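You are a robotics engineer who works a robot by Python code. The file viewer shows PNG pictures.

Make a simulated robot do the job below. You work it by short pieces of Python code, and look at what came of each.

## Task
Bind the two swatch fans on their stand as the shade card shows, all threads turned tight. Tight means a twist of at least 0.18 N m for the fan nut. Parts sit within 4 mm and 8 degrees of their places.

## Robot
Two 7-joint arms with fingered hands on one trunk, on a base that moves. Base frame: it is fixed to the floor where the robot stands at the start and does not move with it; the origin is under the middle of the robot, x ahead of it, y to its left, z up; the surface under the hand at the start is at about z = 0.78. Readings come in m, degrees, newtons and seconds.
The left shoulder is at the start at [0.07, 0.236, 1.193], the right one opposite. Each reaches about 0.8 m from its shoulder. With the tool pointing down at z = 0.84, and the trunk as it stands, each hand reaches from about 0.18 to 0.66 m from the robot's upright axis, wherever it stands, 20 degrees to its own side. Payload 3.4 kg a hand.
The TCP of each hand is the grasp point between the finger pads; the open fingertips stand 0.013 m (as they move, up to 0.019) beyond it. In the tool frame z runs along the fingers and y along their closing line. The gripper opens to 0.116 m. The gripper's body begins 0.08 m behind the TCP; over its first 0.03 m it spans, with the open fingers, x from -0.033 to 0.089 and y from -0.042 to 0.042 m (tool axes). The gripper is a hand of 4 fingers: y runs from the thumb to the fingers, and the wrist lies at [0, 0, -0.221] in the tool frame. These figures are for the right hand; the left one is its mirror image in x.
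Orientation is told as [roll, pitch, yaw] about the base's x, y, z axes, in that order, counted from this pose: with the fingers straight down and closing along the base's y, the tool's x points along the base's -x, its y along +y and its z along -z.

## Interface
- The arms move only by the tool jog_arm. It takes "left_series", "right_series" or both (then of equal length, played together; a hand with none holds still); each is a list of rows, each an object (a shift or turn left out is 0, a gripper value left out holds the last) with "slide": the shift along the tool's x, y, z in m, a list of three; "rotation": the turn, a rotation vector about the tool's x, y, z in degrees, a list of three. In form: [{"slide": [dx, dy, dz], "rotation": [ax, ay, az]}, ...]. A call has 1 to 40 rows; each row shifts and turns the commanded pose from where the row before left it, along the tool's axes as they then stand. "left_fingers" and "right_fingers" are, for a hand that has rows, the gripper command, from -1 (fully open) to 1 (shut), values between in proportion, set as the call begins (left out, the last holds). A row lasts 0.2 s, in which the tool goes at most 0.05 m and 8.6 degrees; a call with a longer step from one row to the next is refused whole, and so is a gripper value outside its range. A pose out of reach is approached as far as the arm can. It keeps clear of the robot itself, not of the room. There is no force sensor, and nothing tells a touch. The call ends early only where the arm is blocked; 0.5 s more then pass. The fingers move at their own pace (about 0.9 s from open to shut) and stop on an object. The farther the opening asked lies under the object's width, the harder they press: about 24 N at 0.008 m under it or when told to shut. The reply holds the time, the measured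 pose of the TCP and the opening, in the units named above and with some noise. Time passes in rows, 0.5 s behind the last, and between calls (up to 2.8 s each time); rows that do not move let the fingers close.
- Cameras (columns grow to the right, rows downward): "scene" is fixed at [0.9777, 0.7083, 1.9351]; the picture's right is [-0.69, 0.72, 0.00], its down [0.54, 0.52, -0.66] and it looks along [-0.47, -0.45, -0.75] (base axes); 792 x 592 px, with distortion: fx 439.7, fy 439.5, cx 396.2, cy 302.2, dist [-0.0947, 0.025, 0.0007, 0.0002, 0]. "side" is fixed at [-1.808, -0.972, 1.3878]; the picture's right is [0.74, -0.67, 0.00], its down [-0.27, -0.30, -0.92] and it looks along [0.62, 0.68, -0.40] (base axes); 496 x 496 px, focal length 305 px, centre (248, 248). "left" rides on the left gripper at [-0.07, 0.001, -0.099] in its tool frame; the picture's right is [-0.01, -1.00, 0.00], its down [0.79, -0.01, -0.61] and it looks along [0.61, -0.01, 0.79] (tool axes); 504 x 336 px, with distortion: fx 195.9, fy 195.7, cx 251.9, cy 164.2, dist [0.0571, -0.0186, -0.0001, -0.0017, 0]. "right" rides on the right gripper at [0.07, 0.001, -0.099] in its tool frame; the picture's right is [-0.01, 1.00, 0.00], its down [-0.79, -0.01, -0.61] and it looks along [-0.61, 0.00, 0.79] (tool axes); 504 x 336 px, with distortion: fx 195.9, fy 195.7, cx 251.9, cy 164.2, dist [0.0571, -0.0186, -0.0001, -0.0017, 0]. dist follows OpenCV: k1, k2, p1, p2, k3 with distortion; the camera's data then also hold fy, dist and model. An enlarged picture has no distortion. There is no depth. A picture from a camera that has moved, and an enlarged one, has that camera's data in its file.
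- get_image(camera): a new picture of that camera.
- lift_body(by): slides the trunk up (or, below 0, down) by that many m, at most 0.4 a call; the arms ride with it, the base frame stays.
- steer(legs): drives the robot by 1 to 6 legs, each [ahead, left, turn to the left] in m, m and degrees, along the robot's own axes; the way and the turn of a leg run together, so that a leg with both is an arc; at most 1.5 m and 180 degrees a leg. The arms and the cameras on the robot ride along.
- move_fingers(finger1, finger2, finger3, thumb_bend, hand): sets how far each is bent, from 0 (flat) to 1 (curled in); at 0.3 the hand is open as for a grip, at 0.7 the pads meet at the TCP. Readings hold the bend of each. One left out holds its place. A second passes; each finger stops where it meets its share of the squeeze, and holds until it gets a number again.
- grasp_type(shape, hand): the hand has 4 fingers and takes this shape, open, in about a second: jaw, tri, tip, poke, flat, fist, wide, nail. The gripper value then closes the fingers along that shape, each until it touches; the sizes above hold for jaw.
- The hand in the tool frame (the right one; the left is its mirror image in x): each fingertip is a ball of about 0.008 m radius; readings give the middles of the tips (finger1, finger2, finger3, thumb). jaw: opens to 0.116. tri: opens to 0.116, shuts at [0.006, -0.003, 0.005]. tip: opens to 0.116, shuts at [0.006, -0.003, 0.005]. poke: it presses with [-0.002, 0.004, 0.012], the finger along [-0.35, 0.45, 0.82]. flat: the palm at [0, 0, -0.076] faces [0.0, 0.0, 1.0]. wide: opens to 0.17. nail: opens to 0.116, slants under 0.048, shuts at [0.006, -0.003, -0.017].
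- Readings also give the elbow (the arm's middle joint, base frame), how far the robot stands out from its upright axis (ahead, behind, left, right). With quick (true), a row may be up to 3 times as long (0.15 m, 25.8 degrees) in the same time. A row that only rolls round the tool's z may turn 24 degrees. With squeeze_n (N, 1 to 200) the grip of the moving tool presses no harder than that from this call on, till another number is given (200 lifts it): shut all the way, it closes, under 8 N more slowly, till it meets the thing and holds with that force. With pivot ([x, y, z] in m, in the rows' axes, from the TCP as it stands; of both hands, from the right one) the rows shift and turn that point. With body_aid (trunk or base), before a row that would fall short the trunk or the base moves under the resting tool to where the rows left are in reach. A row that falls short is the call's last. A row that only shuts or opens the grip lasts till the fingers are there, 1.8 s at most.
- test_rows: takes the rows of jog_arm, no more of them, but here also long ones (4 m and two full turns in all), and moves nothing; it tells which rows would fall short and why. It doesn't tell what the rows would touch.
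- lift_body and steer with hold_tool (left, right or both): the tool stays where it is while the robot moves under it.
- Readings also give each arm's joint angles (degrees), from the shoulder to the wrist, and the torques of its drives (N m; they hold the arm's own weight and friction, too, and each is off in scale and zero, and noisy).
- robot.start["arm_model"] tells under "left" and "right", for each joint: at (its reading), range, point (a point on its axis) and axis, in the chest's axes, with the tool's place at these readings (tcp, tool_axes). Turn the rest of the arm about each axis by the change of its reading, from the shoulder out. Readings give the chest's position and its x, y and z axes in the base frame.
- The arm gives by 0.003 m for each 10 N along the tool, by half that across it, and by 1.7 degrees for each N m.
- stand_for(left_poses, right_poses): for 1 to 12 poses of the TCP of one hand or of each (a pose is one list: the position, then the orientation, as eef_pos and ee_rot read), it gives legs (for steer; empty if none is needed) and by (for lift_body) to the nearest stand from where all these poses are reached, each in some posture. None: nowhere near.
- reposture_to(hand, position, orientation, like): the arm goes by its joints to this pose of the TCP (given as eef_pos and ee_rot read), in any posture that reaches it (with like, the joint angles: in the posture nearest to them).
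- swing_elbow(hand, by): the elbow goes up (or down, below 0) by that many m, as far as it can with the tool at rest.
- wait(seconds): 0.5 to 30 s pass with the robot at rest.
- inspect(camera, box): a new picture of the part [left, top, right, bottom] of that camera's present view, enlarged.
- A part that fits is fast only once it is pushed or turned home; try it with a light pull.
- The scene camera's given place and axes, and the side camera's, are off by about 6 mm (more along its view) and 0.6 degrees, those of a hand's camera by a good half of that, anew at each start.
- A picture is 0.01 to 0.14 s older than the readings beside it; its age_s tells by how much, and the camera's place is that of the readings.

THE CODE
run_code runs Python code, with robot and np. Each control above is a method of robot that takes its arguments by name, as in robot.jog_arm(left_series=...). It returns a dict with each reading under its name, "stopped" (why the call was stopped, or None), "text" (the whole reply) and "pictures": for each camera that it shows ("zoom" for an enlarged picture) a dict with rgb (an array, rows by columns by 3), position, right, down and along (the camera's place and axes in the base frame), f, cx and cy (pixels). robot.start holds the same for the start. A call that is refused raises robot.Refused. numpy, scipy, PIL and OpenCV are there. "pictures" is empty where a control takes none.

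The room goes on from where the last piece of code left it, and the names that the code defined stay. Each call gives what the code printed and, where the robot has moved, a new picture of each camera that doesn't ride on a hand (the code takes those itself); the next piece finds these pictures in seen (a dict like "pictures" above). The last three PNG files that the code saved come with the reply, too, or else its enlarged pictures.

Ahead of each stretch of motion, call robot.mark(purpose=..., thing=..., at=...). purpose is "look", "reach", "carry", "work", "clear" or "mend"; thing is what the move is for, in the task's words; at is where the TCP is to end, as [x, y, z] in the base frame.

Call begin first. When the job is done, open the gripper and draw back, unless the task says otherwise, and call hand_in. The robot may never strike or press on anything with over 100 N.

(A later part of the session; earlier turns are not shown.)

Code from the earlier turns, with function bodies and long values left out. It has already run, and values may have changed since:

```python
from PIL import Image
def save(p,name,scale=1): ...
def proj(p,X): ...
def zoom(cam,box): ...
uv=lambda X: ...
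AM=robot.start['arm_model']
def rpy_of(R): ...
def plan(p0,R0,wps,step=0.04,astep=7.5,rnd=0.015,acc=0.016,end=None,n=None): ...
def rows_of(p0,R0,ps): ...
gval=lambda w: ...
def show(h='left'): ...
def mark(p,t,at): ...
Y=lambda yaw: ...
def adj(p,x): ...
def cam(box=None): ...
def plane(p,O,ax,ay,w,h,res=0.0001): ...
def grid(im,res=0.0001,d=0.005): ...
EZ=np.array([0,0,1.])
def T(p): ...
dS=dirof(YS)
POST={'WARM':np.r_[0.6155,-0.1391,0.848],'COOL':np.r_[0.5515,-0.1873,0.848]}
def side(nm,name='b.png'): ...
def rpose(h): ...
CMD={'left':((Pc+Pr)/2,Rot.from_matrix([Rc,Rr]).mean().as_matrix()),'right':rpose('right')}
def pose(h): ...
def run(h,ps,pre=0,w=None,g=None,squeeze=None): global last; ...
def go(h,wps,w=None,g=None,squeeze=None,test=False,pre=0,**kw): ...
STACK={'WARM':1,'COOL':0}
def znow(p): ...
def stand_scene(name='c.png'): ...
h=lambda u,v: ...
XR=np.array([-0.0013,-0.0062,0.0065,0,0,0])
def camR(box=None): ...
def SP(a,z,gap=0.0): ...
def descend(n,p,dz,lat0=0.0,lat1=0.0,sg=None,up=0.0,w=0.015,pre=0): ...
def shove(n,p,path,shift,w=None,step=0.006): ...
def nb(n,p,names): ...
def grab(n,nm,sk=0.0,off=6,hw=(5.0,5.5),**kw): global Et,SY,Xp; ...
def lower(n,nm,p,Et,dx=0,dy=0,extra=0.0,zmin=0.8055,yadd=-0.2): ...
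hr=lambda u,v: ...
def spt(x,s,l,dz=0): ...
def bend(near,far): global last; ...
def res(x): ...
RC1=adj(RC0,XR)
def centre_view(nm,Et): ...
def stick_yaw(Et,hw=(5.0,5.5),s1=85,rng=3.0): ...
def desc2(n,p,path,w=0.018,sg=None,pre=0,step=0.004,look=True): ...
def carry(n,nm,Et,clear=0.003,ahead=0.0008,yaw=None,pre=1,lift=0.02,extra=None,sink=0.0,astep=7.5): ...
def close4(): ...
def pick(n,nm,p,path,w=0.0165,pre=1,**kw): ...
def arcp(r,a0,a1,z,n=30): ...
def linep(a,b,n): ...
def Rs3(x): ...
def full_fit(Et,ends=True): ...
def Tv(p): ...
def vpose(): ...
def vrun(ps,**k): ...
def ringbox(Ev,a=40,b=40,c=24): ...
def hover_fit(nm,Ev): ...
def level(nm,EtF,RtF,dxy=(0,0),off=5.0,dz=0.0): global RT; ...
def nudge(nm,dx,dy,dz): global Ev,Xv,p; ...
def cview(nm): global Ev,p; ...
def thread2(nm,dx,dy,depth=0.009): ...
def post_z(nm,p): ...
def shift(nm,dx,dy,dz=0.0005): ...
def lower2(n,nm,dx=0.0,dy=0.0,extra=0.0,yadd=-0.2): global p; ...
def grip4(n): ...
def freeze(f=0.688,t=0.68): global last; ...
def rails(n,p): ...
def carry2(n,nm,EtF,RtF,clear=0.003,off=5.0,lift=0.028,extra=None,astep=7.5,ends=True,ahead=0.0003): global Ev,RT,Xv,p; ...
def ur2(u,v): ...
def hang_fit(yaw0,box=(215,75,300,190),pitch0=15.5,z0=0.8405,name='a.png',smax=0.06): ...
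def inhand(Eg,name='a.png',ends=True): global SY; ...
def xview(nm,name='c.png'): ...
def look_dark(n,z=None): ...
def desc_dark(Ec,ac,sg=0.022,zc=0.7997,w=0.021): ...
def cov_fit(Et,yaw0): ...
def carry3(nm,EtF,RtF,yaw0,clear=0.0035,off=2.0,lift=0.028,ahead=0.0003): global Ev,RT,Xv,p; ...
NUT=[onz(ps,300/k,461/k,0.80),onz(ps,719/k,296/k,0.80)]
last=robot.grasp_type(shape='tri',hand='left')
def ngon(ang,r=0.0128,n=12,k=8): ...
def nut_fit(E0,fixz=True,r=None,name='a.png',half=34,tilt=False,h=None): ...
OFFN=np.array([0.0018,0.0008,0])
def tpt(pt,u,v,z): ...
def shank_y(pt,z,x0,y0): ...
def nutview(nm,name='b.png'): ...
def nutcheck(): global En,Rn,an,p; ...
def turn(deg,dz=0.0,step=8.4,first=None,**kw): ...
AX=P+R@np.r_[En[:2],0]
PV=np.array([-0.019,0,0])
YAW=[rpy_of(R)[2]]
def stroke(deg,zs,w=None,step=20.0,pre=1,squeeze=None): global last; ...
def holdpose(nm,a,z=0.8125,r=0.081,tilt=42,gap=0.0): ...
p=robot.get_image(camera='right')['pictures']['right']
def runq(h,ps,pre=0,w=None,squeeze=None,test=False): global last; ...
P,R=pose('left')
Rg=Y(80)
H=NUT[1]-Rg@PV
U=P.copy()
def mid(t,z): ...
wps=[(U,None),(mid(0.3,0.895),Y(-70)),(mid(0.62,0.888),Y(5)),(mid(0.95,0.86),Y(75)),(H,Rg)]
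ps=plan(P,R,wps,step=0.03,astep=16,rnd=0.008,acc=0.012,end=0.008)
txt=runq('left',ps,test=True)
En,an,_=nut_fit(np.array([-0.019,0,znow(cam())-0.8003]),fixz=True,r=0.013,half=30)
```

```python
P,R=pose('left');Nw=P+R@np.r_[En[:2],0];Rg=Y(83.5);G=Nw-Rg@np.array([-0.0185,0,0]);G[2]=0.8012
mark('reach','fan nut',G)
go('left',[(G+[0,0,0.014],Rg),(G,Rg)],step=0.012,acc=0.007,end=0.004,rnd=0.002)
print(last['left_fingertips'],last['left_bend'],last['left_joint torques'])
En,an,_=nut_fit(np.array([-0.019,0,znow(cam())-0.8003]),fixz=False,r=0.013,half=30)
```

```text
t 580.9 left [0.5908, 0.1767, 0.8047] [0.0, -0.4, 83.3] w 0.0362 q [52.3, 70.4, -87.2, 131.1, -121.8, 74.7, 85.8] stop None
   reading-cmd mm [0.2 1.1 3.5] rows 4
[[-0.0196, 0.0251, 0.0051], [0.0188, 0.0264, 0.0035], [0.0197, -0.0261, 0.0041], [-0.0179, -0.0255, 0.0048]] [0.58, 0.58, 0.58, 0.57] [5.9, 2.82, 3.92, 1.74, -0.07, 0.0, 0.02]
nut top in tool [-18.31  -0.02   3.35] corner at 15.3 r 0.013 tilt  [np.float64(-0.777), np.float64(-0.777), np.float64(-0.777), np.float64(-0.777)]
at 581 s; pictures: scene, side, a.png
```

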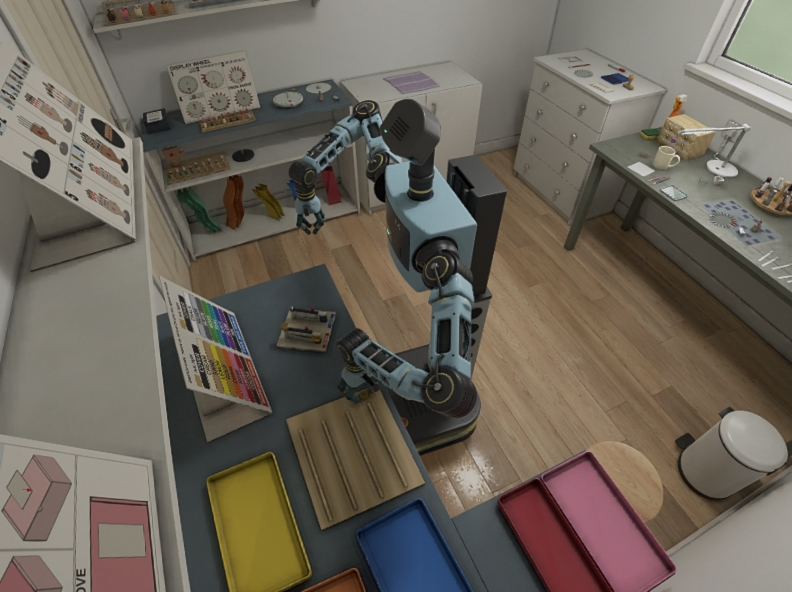

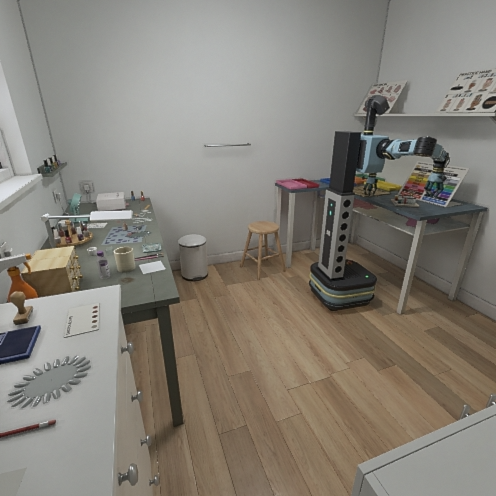

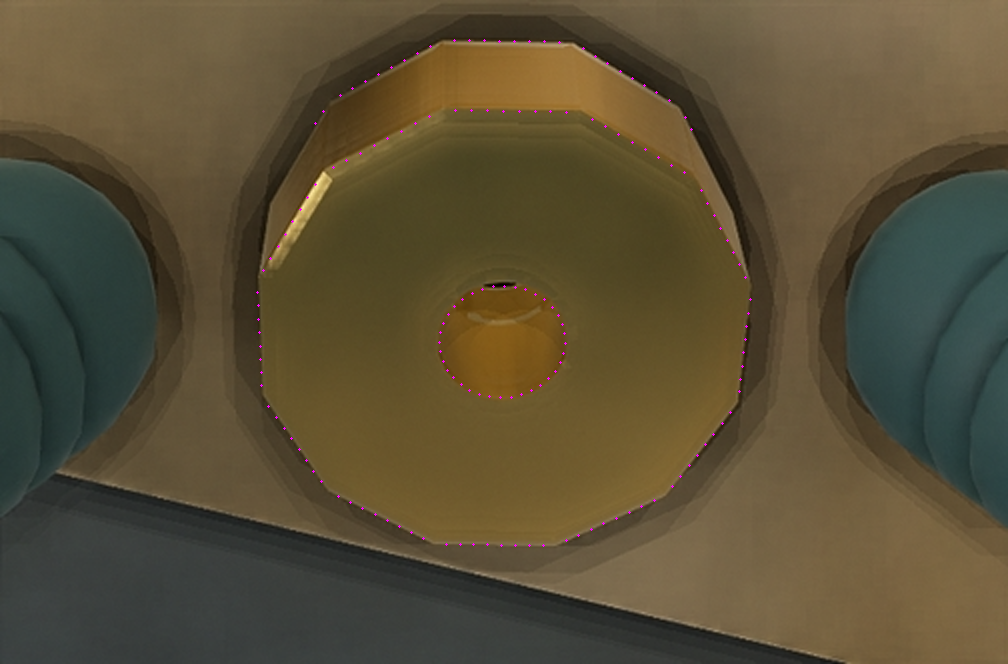

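```python
P,R=pose('left');P=P+R@np.array([0.0003,0,0.0011]);mark('carry','fan nut',P+[0,0,0.012])
run('left',[(P,R)]*4+[(P+[0,0,0.004],R),(P+[0,0,0.012],R)],w=0.018,squeeze=14)
print(last['left_fingertips'],last['left_bend'],last['left_joint torques'])
En,an,Rn=nut_fit(np.array([-0.019,0,0.0025]),fixz=False,r=0.013,half=32,tilt=True)
```

```text
t 582.6 left [0.5904, 0.1764, 0.8144] [0.0, -0.4, 83.2] w 0.0194 q [53.0, 71.3, -86.2, 132.5, -120.5, 75.8, 85.7] stop None
   reading-cmd mm [-0.1  1.1  2.3] rows 6
[[-0.0189, 0.0178, 0.0036], [0.02, 0.0073, 0.0007], [0.0194, -0.0074, 0.0011], [-0.0185, -0.0171, 0.0039]] [0.63, 0.71, 0.71, 0.63] [6.72, 2.95, 3.89, 1.8, 0.05, 0.13, 0.0]
nut top in tool [-18.25   0.47   1.4 ] corner at 17.4 r 0.013 tilt [0.3 0.4] [np.float64(-0.707), np.float64(-0.707), np.float64(-0.707), np.float64(-0.707)]
at 583 s; pictures: scene, side, a.png
```

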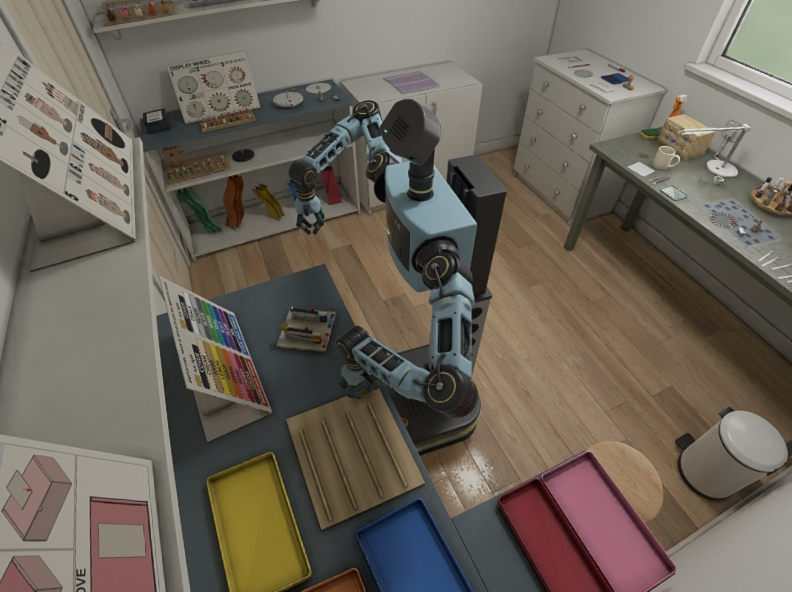

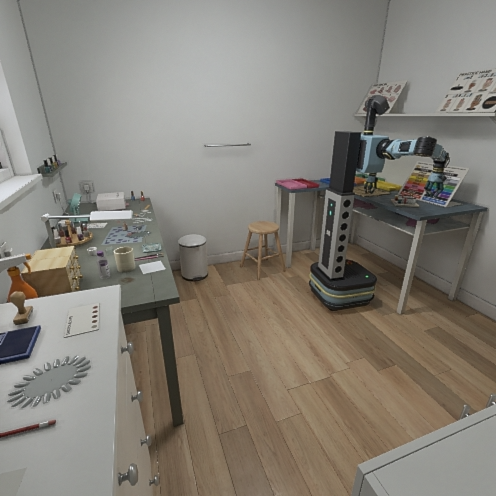

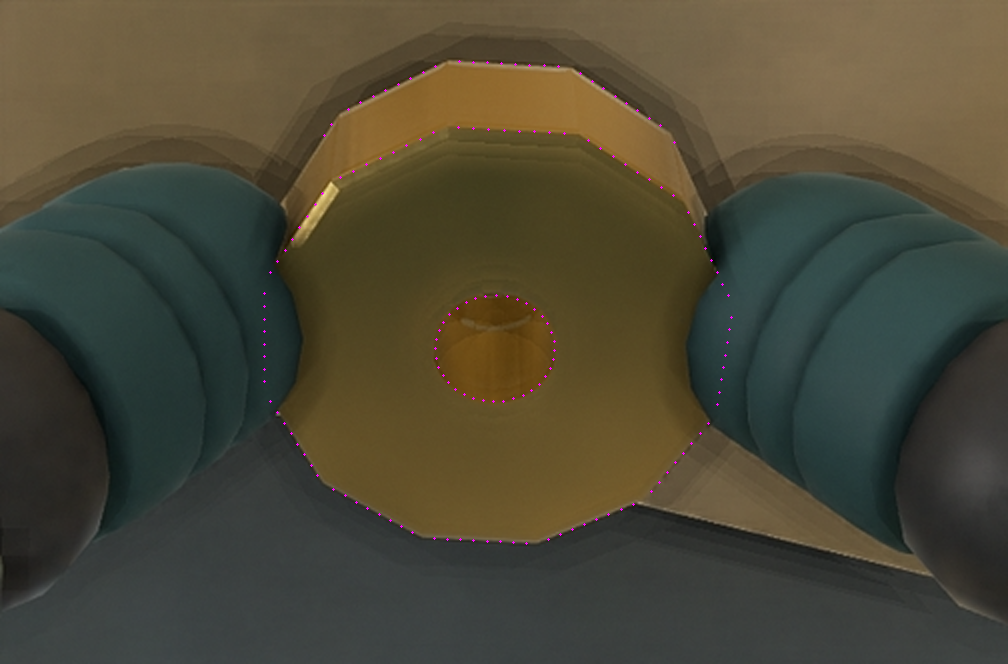

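```python
nm='COOL';YN=127.0;Rg=Y(YN)
P,R=pose('left')
N0=POST[nm]+OFFN;H=N0+Rg@np.array([0.014,0,0])+[0,0,0.012+0.008]-Rg@En
a=P+[0,0,0.035];b=P+(H-P)*0.45;b[2]=0.892;c=H+[0,0,0.018]
wps=[(a,None),(b,Y(103)),(c,Rg),(H,Rg)]
txt=go('left',wps,test=True,step=0.04,rnd=0.01);print(txt)
if txt.startswith('every row'):
    mark('carry','fan nut',N0+[0,0,0.012]-Rg@En)
    go('left',wps,step=0.04,acc=0.012,end=0.006,rnd=0.008)
    En,an,Rn=nut_fit(En,fixz=False,r=0.013,half=32,tilt=True,name='c.png')
    p=cam([205,40,310,150]);save(p,'a.png',1.5);nutview(nm);print(last['left_fingertips'])
```

```text
every row is in reach
left fingertips at the last pose, as now bent (base frame): [[0.544, -0.206, 0.866], [0.576, -0.23, 0.869], [0.587, -0.222, 0.869], [0.573, -0.186, 0.866]]
t 587.0 left [0.5696, -0.2119, 0.8707] [0.1, -0.3, 126.7] w 0.0201 q [69.7, -13.5, -79.4, 52.4, -114.7, 89.6, 128.4] stop None
   reading-cmd mm [-3.3  0.4  1.3] rows 15
nut top in tool [-18.02   0.36   2.47] corner at 17.5 r 0.013 tilt [0.6 0.5] [np.float64(-0.711), np.float64(-0.711), np.float64(-0.711), np.float64(-0.711)]
[[-0.0189, 0.0192, 0.0051], [0.0198, 0.0152, 0.0025], [0.0192, -0.0159, 0.0031], [-0.018, -0.0187, 0.0043]]
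at 587 s; pictures: scene, side, c.png, a.png, b.png
```

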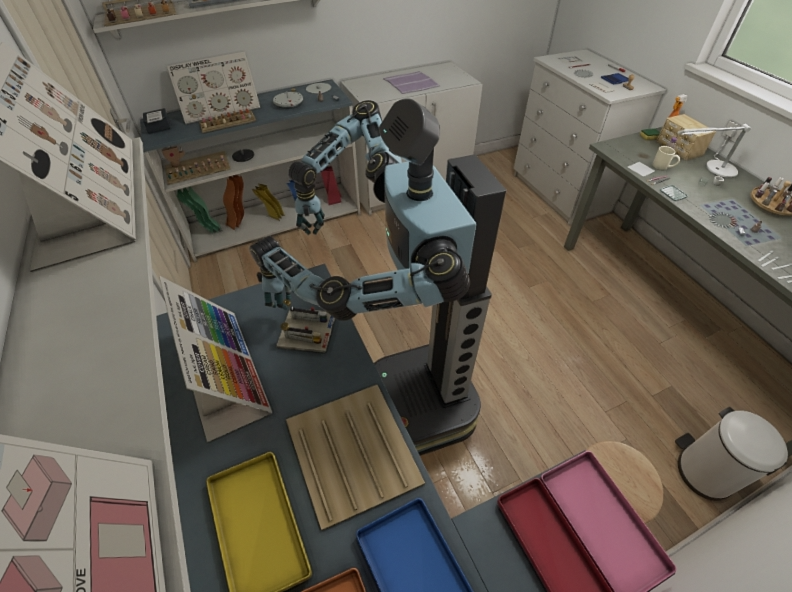

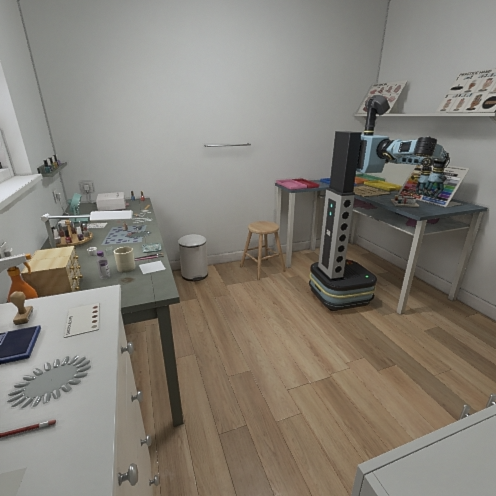

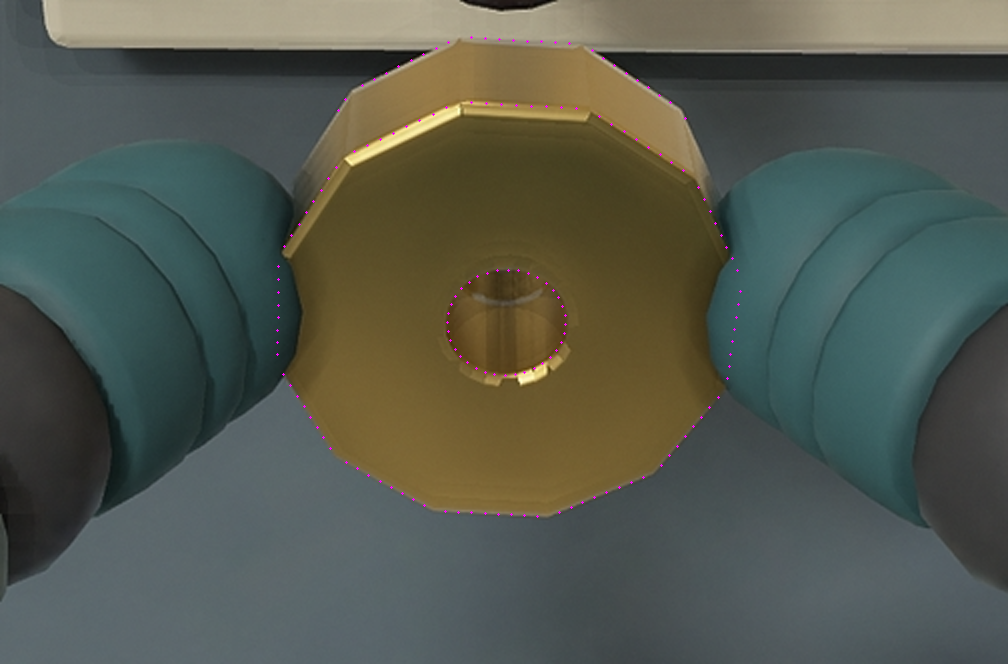

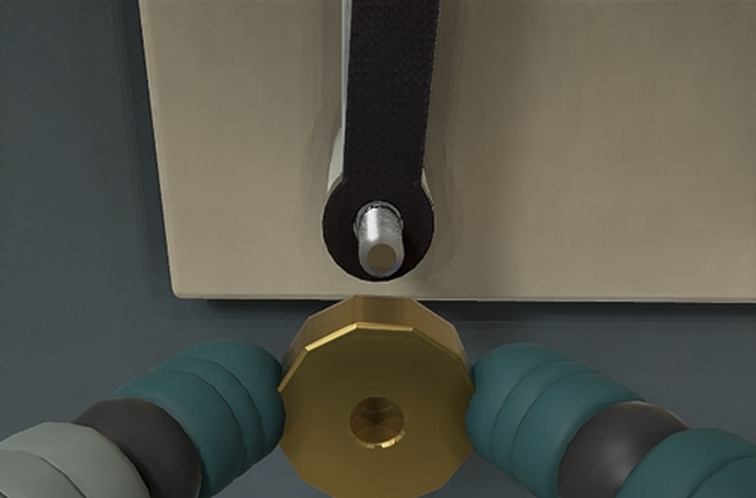

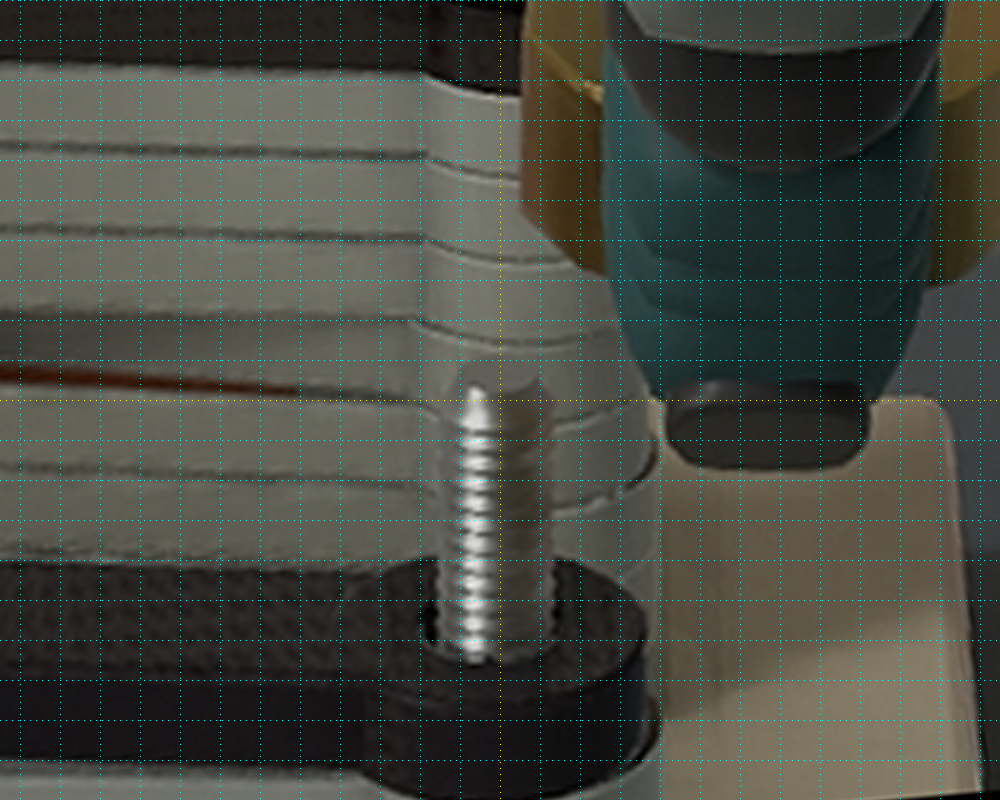

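```python
pt=T(p);zp=znow(p)-0.848;Xp=tpt(pt,382.5/1.5,257.5/1.5,zp);print('post in tool',Xp*1000)
ys,aa,sc=shank_y(pt,zp+0.011,Xp[0],Xp[1]);DYS=Xp[1]-ys;print('shank y',ys*1000,aa,sc,'post-shank',DYS*1000)
Nb=En+Rn@np.array([0,0,0.012]);d=Xp-Nb;print('delta',d*1000)
P,R=pose('left');Q=P+R@np.array([d[0]-0.0005,d[1]-0.0002,0])-[0,0,d[2]-0.003]
mark('carry','fan nut',Q)
go('left',[(Q+[0,0,0.003],R),(Q,R)],step=0.007,acc=0.005,end=0.002,rnd=0.001)
nutcheck()
```

```text
post in tool [-31.3436  -0.5102  22.3883]
shank y -1.0601634029083717 -2.864788975654106 0.6429969541999457 post-shank 0.5500000000000088
delta [-13.4407  -0.7652   7.922 ]
t 588.4 left [0.5636, -0.1986, 0.8653] [0.1, -0.3, 126.7] w 0.0195 q [68.2, -10.0, -80.1, 59.2, -115.2, 90.2, 131.6] stop None
   reading-cmd mm [-1.7  2.   0.8] rows 4
nut top in tool [-17.97   0.13   2.91] corner at 20.7 r 0.013 tilt [ 1.5 -1.6] [np.float64(-0.727), np.float64(-0.727), np.float64(-0.727), np.float64(-0.727)]
post y - nut y 0.75 -3.0 0.79 gap 2.7
at 588 s; pictures: scene, side, c.png, a.png, b.png
```

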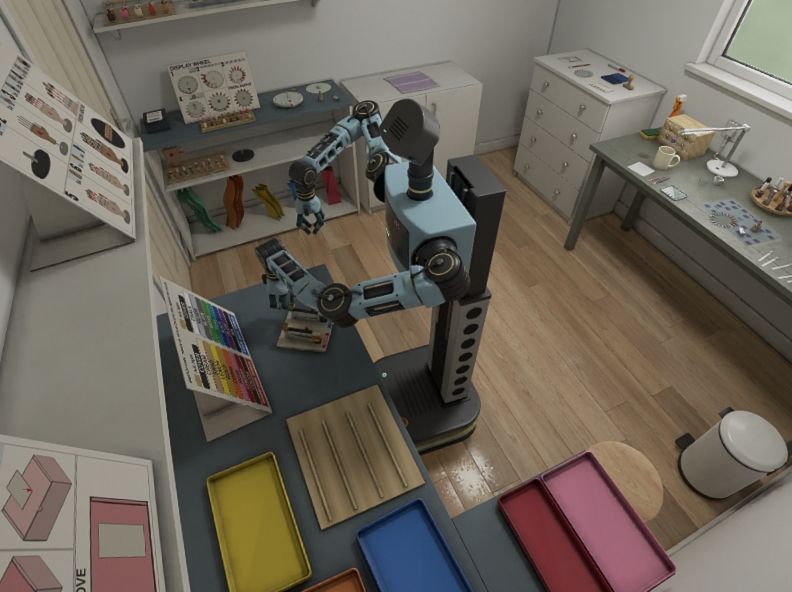

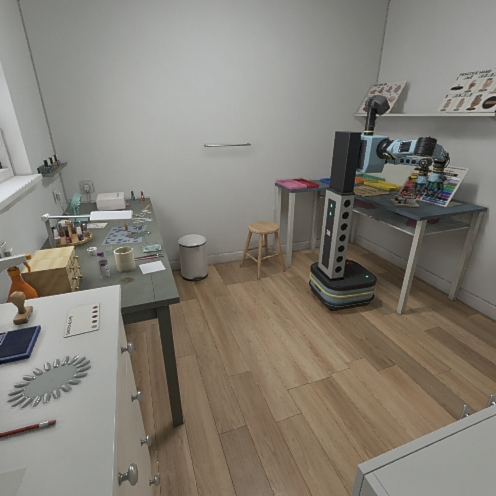

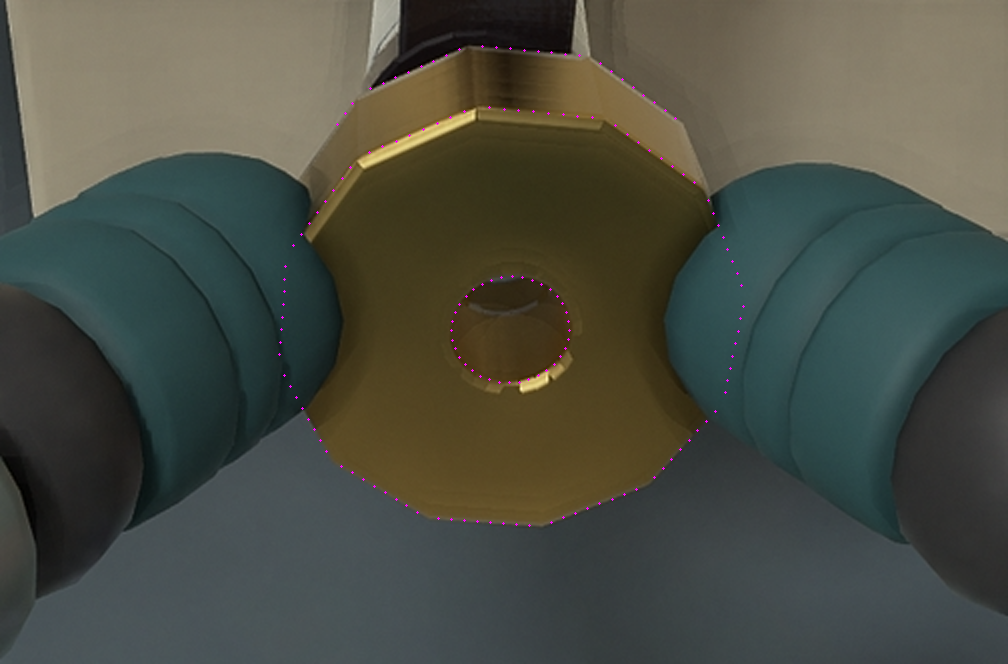

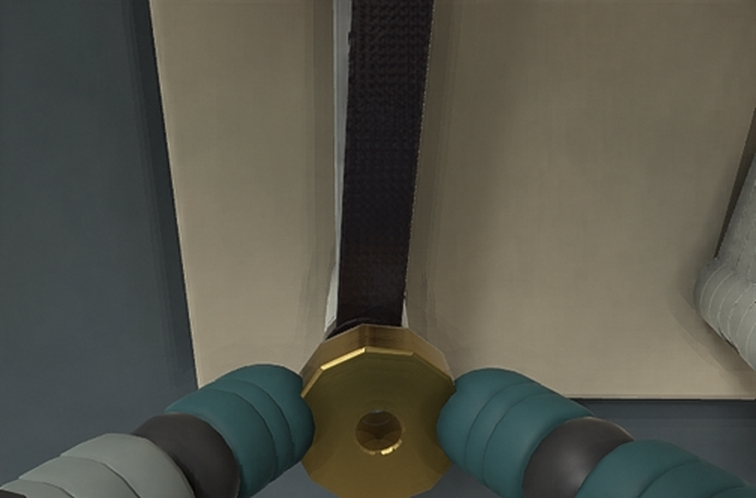

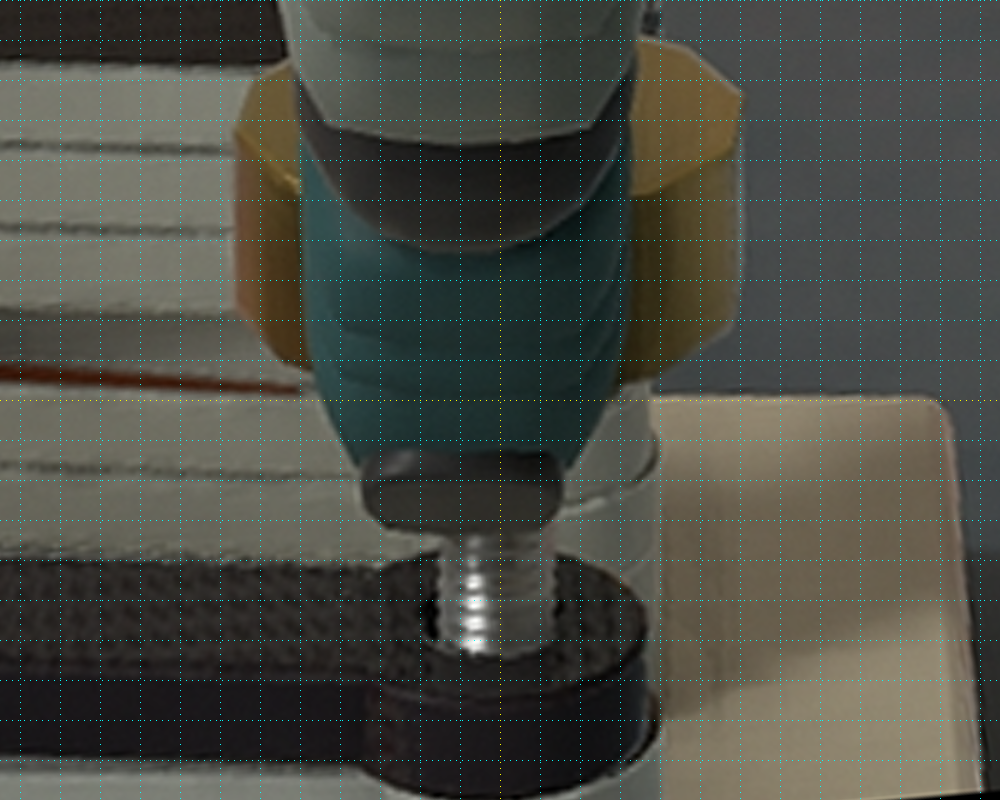

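```python
P,R=pose('left');Q=P+R@np.array([0.0002,0.0006,0])
run('left',[(Q-[0,0,z],R) for z in(0.0008,0.002,0.0033,0.0043)])
nutcheck();print(last['left_fingertips'],last['left_joint torques'])
```

```text
t 589.7 left [0.5618, -0.1996, 0.8608] [0.1, -0.3, 126.7] w 0.018 q [67.9, -10.3, -80.4, 58.4, -115.3, 89.7, 131.3] stop None
   reading-cmd mm [-3.2  1.5  0.6] rows 4
nut top in tool [-17.9    0.37   3.91] corner at 20.0 r 0.013 tilt [ 0.8 -1.9] [np.float64(-0.741), np.float64(-0.741), np.float64(-0.741), np.float64(-0.741)]
post y - nut y 0.03 -3.0 0.74 gap -4.0
[[-0.0192, 0.0176, 0.0048], [0.0191, 0.0166, 0.0039], [0.0189, -0.0165, 0.0044], [-0.0174, -0.0177, 0.005]] [12.64, -3.4, 4.17, 2.22, 0.03, 0.08, 0.05]
at 590 s; pictures: scene, side, c.png, a.png, b.png
```

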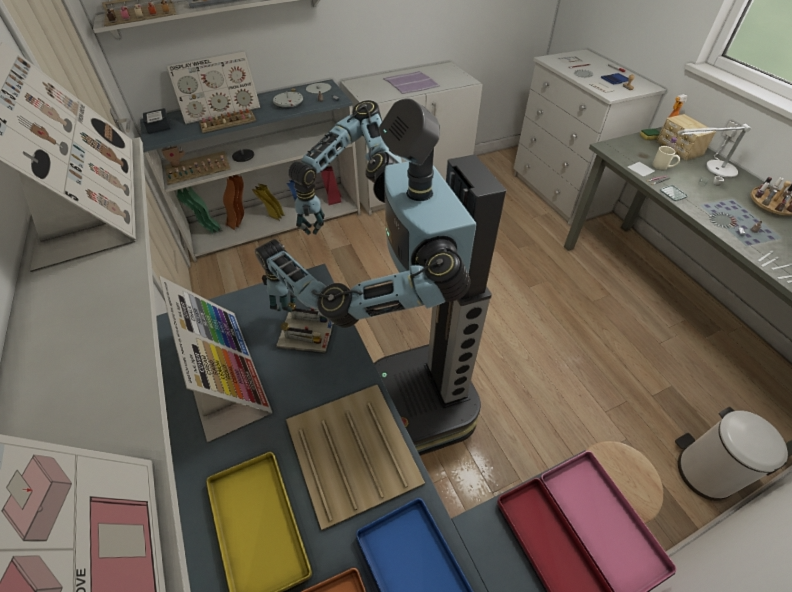

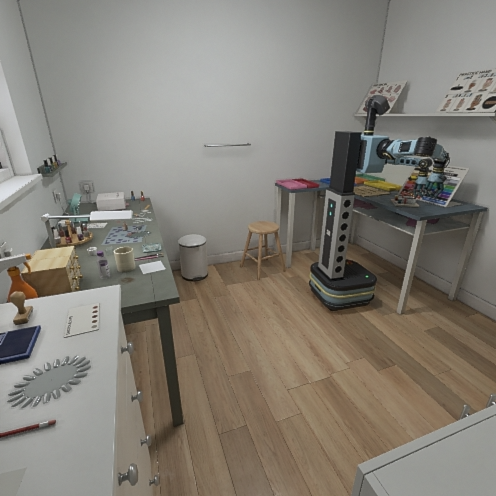

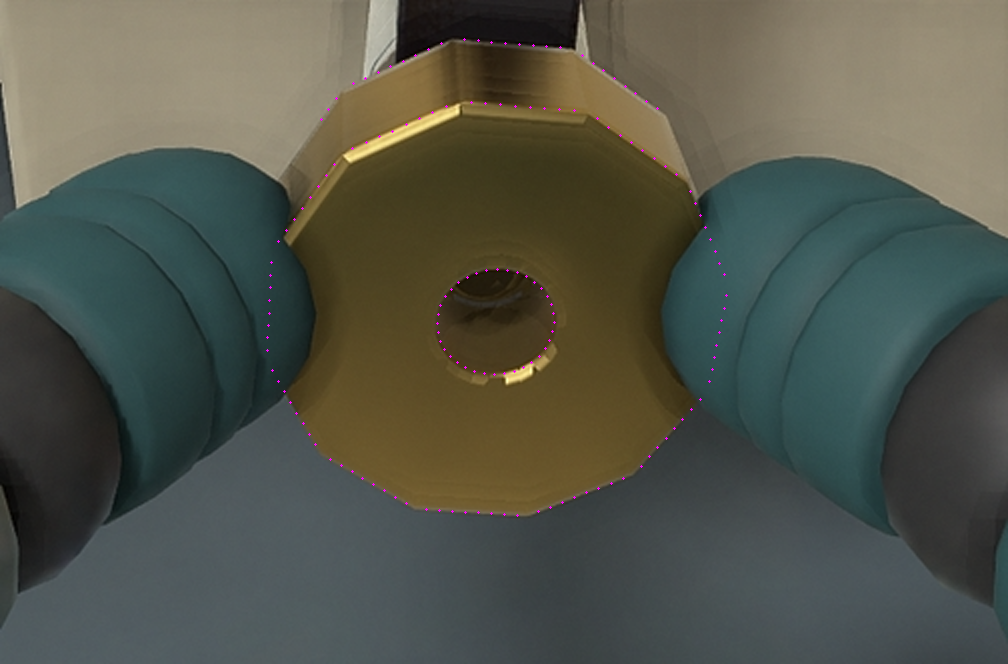

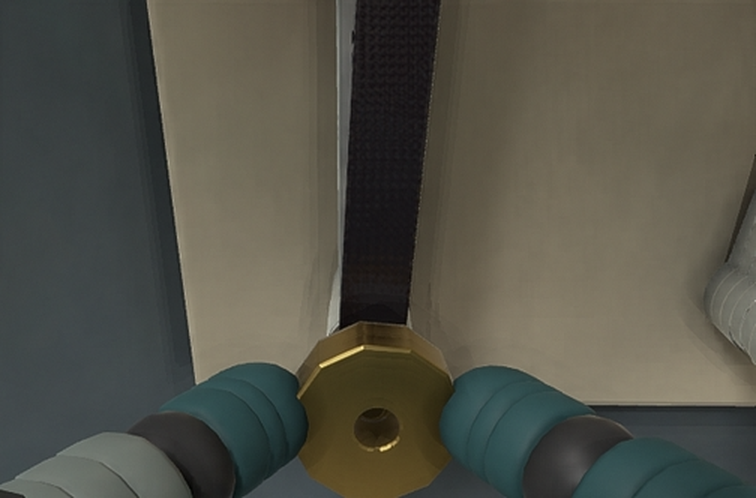

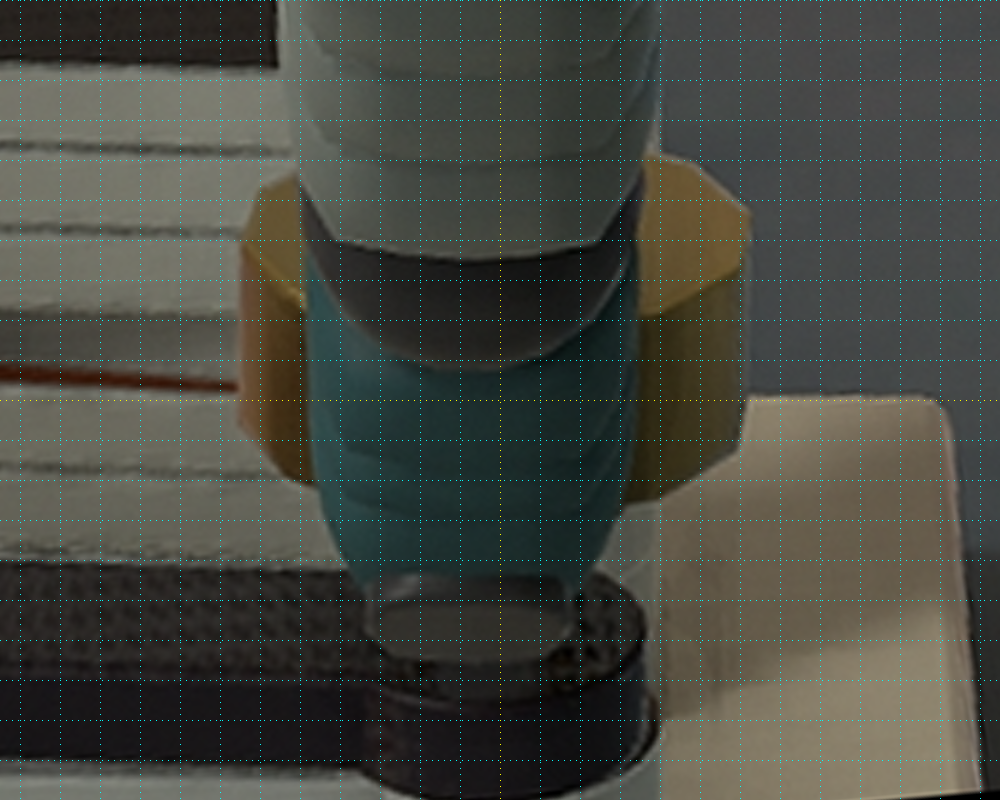

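```python
AXW=AX.copy()
P,R=pose('left');PV=np.array([-0.0185,0.0,0.0]);AX=P+R@np.array([-0.0182,0.0002,0]);print('axis in cmd frame',(AX-POST[nm])*1000,P)
YAW=[127.0]
mark('work','fan nut',np.r_[AX[:2],0.854])
stroke(-270,([0,0.1,0.3,0.6,1],[P[2],0.8575,0.8552,0.8545,0.8540]),step=14,pre=0)
En,an,Rn=nut_fit(np.array([-0.0185,0,0.001]),fixz=False,r=0.013,half=32,tilt=True,name='c.png');pr=nutview(nm);print('nut top z',znow(cam())-En[2]);side(nm,'a.png')
```

```text
axis in cmd frame [ 2.4897  0.9331 12.1805] [ 0.565  -0.2011  0.8602]
t 594.5 left [0.5666, -0.1746, 0.855] [-0.5, 0.0, -143.2] w 0.0179 q [79.1, -3.9, -98.0, 67.4, -97.1, 79.5, -132.9] stop None
   reading-cmd mm [-2.   0.9  1. ] [[-0.02, 0.0194, 0.0047], [0.0185, 0.0166, 0.0031], [0.018, -0.0161, 0.0038], [-0.0193, -0.0171, 0.0055]] [12.94, -0.83, 4.44, 0.1, -0.12, 0.42, 0.02]
nut top in tool [-18.62   0.41   1.25] corner at 8.4 r 0.013 tilt [ 0.8 -0.3] [np.float64(-0.711), np.float64(-0.711), np.float64(-0.711), np.float64(-0.711)]
nut top z 0.8537373784104832
at 594 s; pictures: scene, side, c.png, b.png, a.png
```

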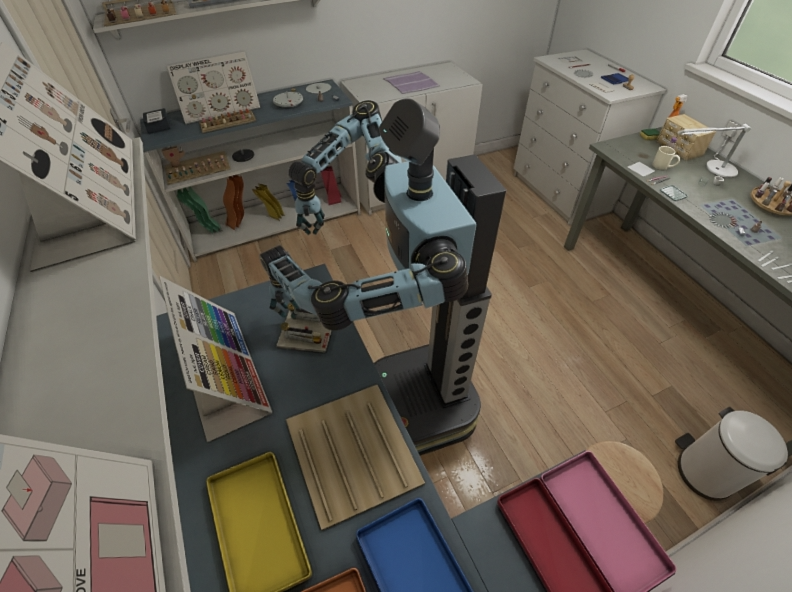

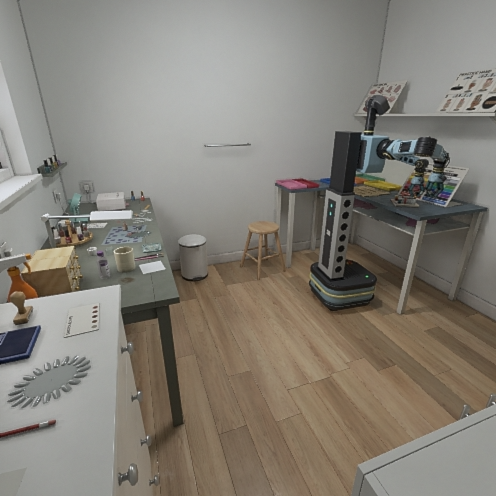

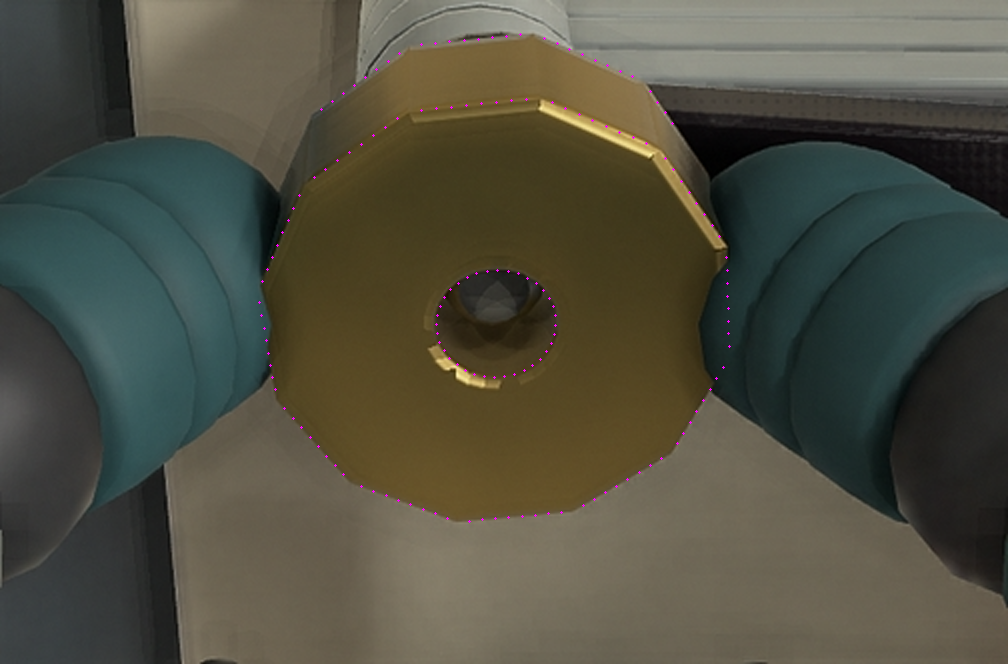

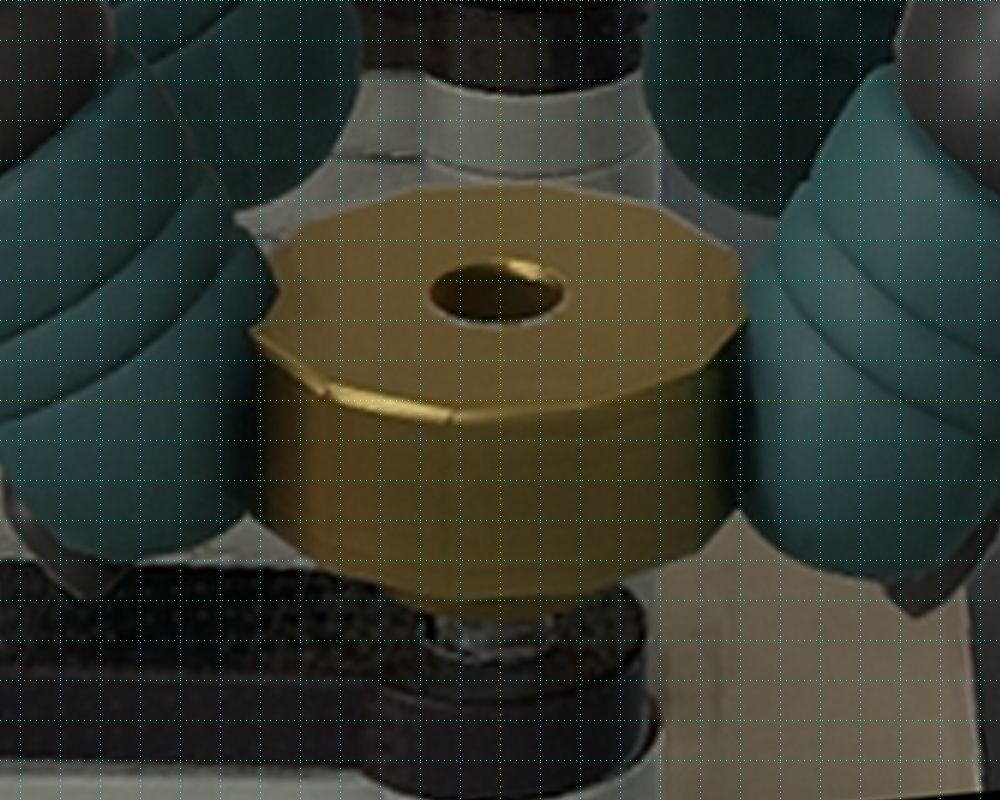

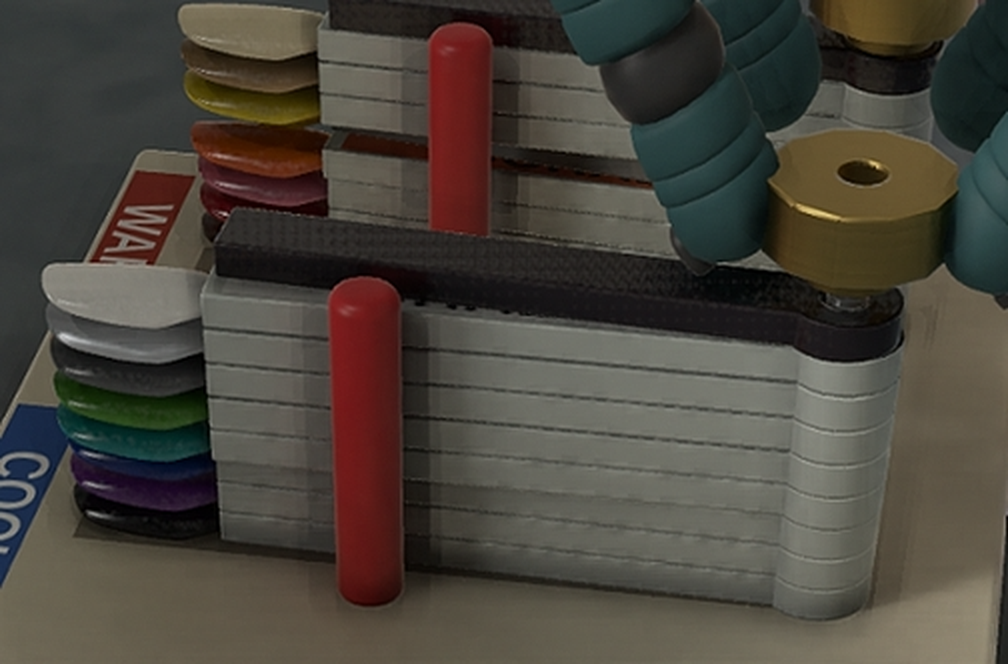

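```python
def nut_h(nm):
    Xw=POST[nm];qq=proj(RC1,Xw)[0];pr=adj(zoom('right',[qq[0]-22,qq[1]-22,qq[0]+26,qq[1]+16]),XR)
    b=plane(pr,Xw+0.004*dS+[0,0,0.000],-dS,EZ,0.05001,0.04001,0.00005);return b
b0=nut_h(nm);ims=[b0[200:760,330:670]]
BACK=([0,0.08,0.85,1],[0.855,0.8565,0.8565,0.8538])
mark('work','fan nut',np.r_[AX[:2],0.854])
for i in range(3):
    if not stroke(300,BACK,w=0.034,step=22,squeeze=10): break
    if not stroke(-300,([0,0.2,1],[0.8536,0.8538,0.8538]),w=0.018,step=18): break
    ims.append(nut_h(nm)[200:760,330:670]);print('nut',end=' ');En,an,Rn=nut_fit(np.array([-0.019,0,0.002+0.0008*i]),fixz=False,r=0.013,half=32,name='c.png')
Image.fromarray(grid(np.hstack(ims).copy(),0.00005,0.001)).save('b.png');side(nm,'a.png')
```

```text
t 598.8 left [0.5692, -0.193, 0.8529] [-0.1, -0.4, 157.0] w 0.034 q [66.8, -8.8, -80.1, 59.4, -116.2, 89.5, 160.9] stop None
   reading-cmd mm [-1.7  0.9 -0.9] [[-0.0195, 0.0262, 0.0046], [0.0197, 0.0251, 0.0039], [0.0194, -0.0242, 0.005], [-0.019, -0.0244, 0.0054]] [12.03, -2.62, 4.31, 1.95, 0.04, 0.06, 0.02]
t 603.8 left [0.5659, -0.1748, 0.8542] [-0.3, 0.0, -143.4] w 0.0189 q [79.1, -3.8, -98.2, 67.6, -97.1, 79.2, -132.9] stop None
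   reading-cmd mm [-2.7  0.7  0.4] [[-0.0191, 0.0196, 0.0043], [0.0185, 0.0112, 0.0015], [0.0188, -0.0109, 0.0017], [-0.0194, -0.0168, 0.0053]] [13.09, -0.59, 4.81, 0.19, -0.05, 0.3, -0.06]
nut nut top in tool [-18.94   0.92   0.43] corner at 19.2 r 0.013 tilt  [np.float64(-0.696), np.float64(-0.696), np.float64(-0.696), np.float64(-0.696)]
t 608.2 left [0.5681, -0.193, 0.8531] [-0.4, -0.3, 157.0] w 0.0341 q [67.2, -9.0, -80.7, 59.1, -115.7, 89.4, 161.0] stop None
   reading-cmd mm [-2.8  0.9 -0.7] [[-0.0196, 0.0248, 0.0049], [0.0191, 0.0248, 0.0051], [0.0194, -0.0244, 0.0046], [-0.0186, -0.0248, 0.0044]] [12.36, -3.42, 4.2, 1.65, 0.05, 0.16, -0.03]
t 613.2 left [0.5669, -0.1744, 0.8543] [-0.4, 0.3, -143.3] w 0.0202 q [79.1, -3.7, -98.3, 67.8, -97.4, 79.3, -132.6] stop None
   reading-cmd mm [-1.7  1.1  0.5] [[-0.0188, 0.0188, 0.0047], [0.0187, 0.0079, 0.0012], [0.019, -0.009, 0.0006], [-0.0187, -0.0174, 0.0036]] [12.89, -0.36, 4.58, 0.49, 0.06, 0.52, 0.0]
nut nut top in tool [-19.78   1.01   1.3 ] corner at 22.5 r 0.013 tilt  [np.float64(-0.693), np.float64(-0.693), np.float64(-0.693), np.float64(-0.693)]
t 617.6 left [0.5692, -0.1928, 0.8542] [-0.3, -0.3, 156.8] w 0.0344 q [67.1, -8.8, -80.5, 59.4, -115.9, 89.4, 160.9] stop None
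   reading-cmd mm [-1.7  1.1  0.4] [[-0.0188, 0.025, 0.0052], [0.0191, 0.0234, 0.0038], [0.0185, -0.0251, 0.0034], [-0.0192, -0.0247, 0.0035]] [12.05, -2.72, 4.06, 2.17, -0.01, 0.06, 0.02]
t 622.6 left [0.5661, -0.175, 0.8544] [-0.2, 0.1, -143.5] w 0.0195 q [79.7, -3.8, -98.8, 67.7, -96.4, 78.9, -133.0] stop None
   reading-cmd mm [-2.5  0.5  0.6] [[-0.0187, 0.0184, 0.0049], [0.0194, 0.0112, 0.0018], [0.0189, -0.0109, 0.0018], [-0.0192, -0.0169, 0.0038]] [13.56, -0.2, 4.47, 0.12, -0.16, 0.58, 0.0]
nut nut top in tool [-19.59   0.62   2.69] corner at 2.6 r 0.013 tilt  [np.float64(-0.681), np.float64(-0.681), np.float64(-0.681), np.float64(-0.681)]
at 623 s; pictures: scene, side, c.png, b.png, a.png
```

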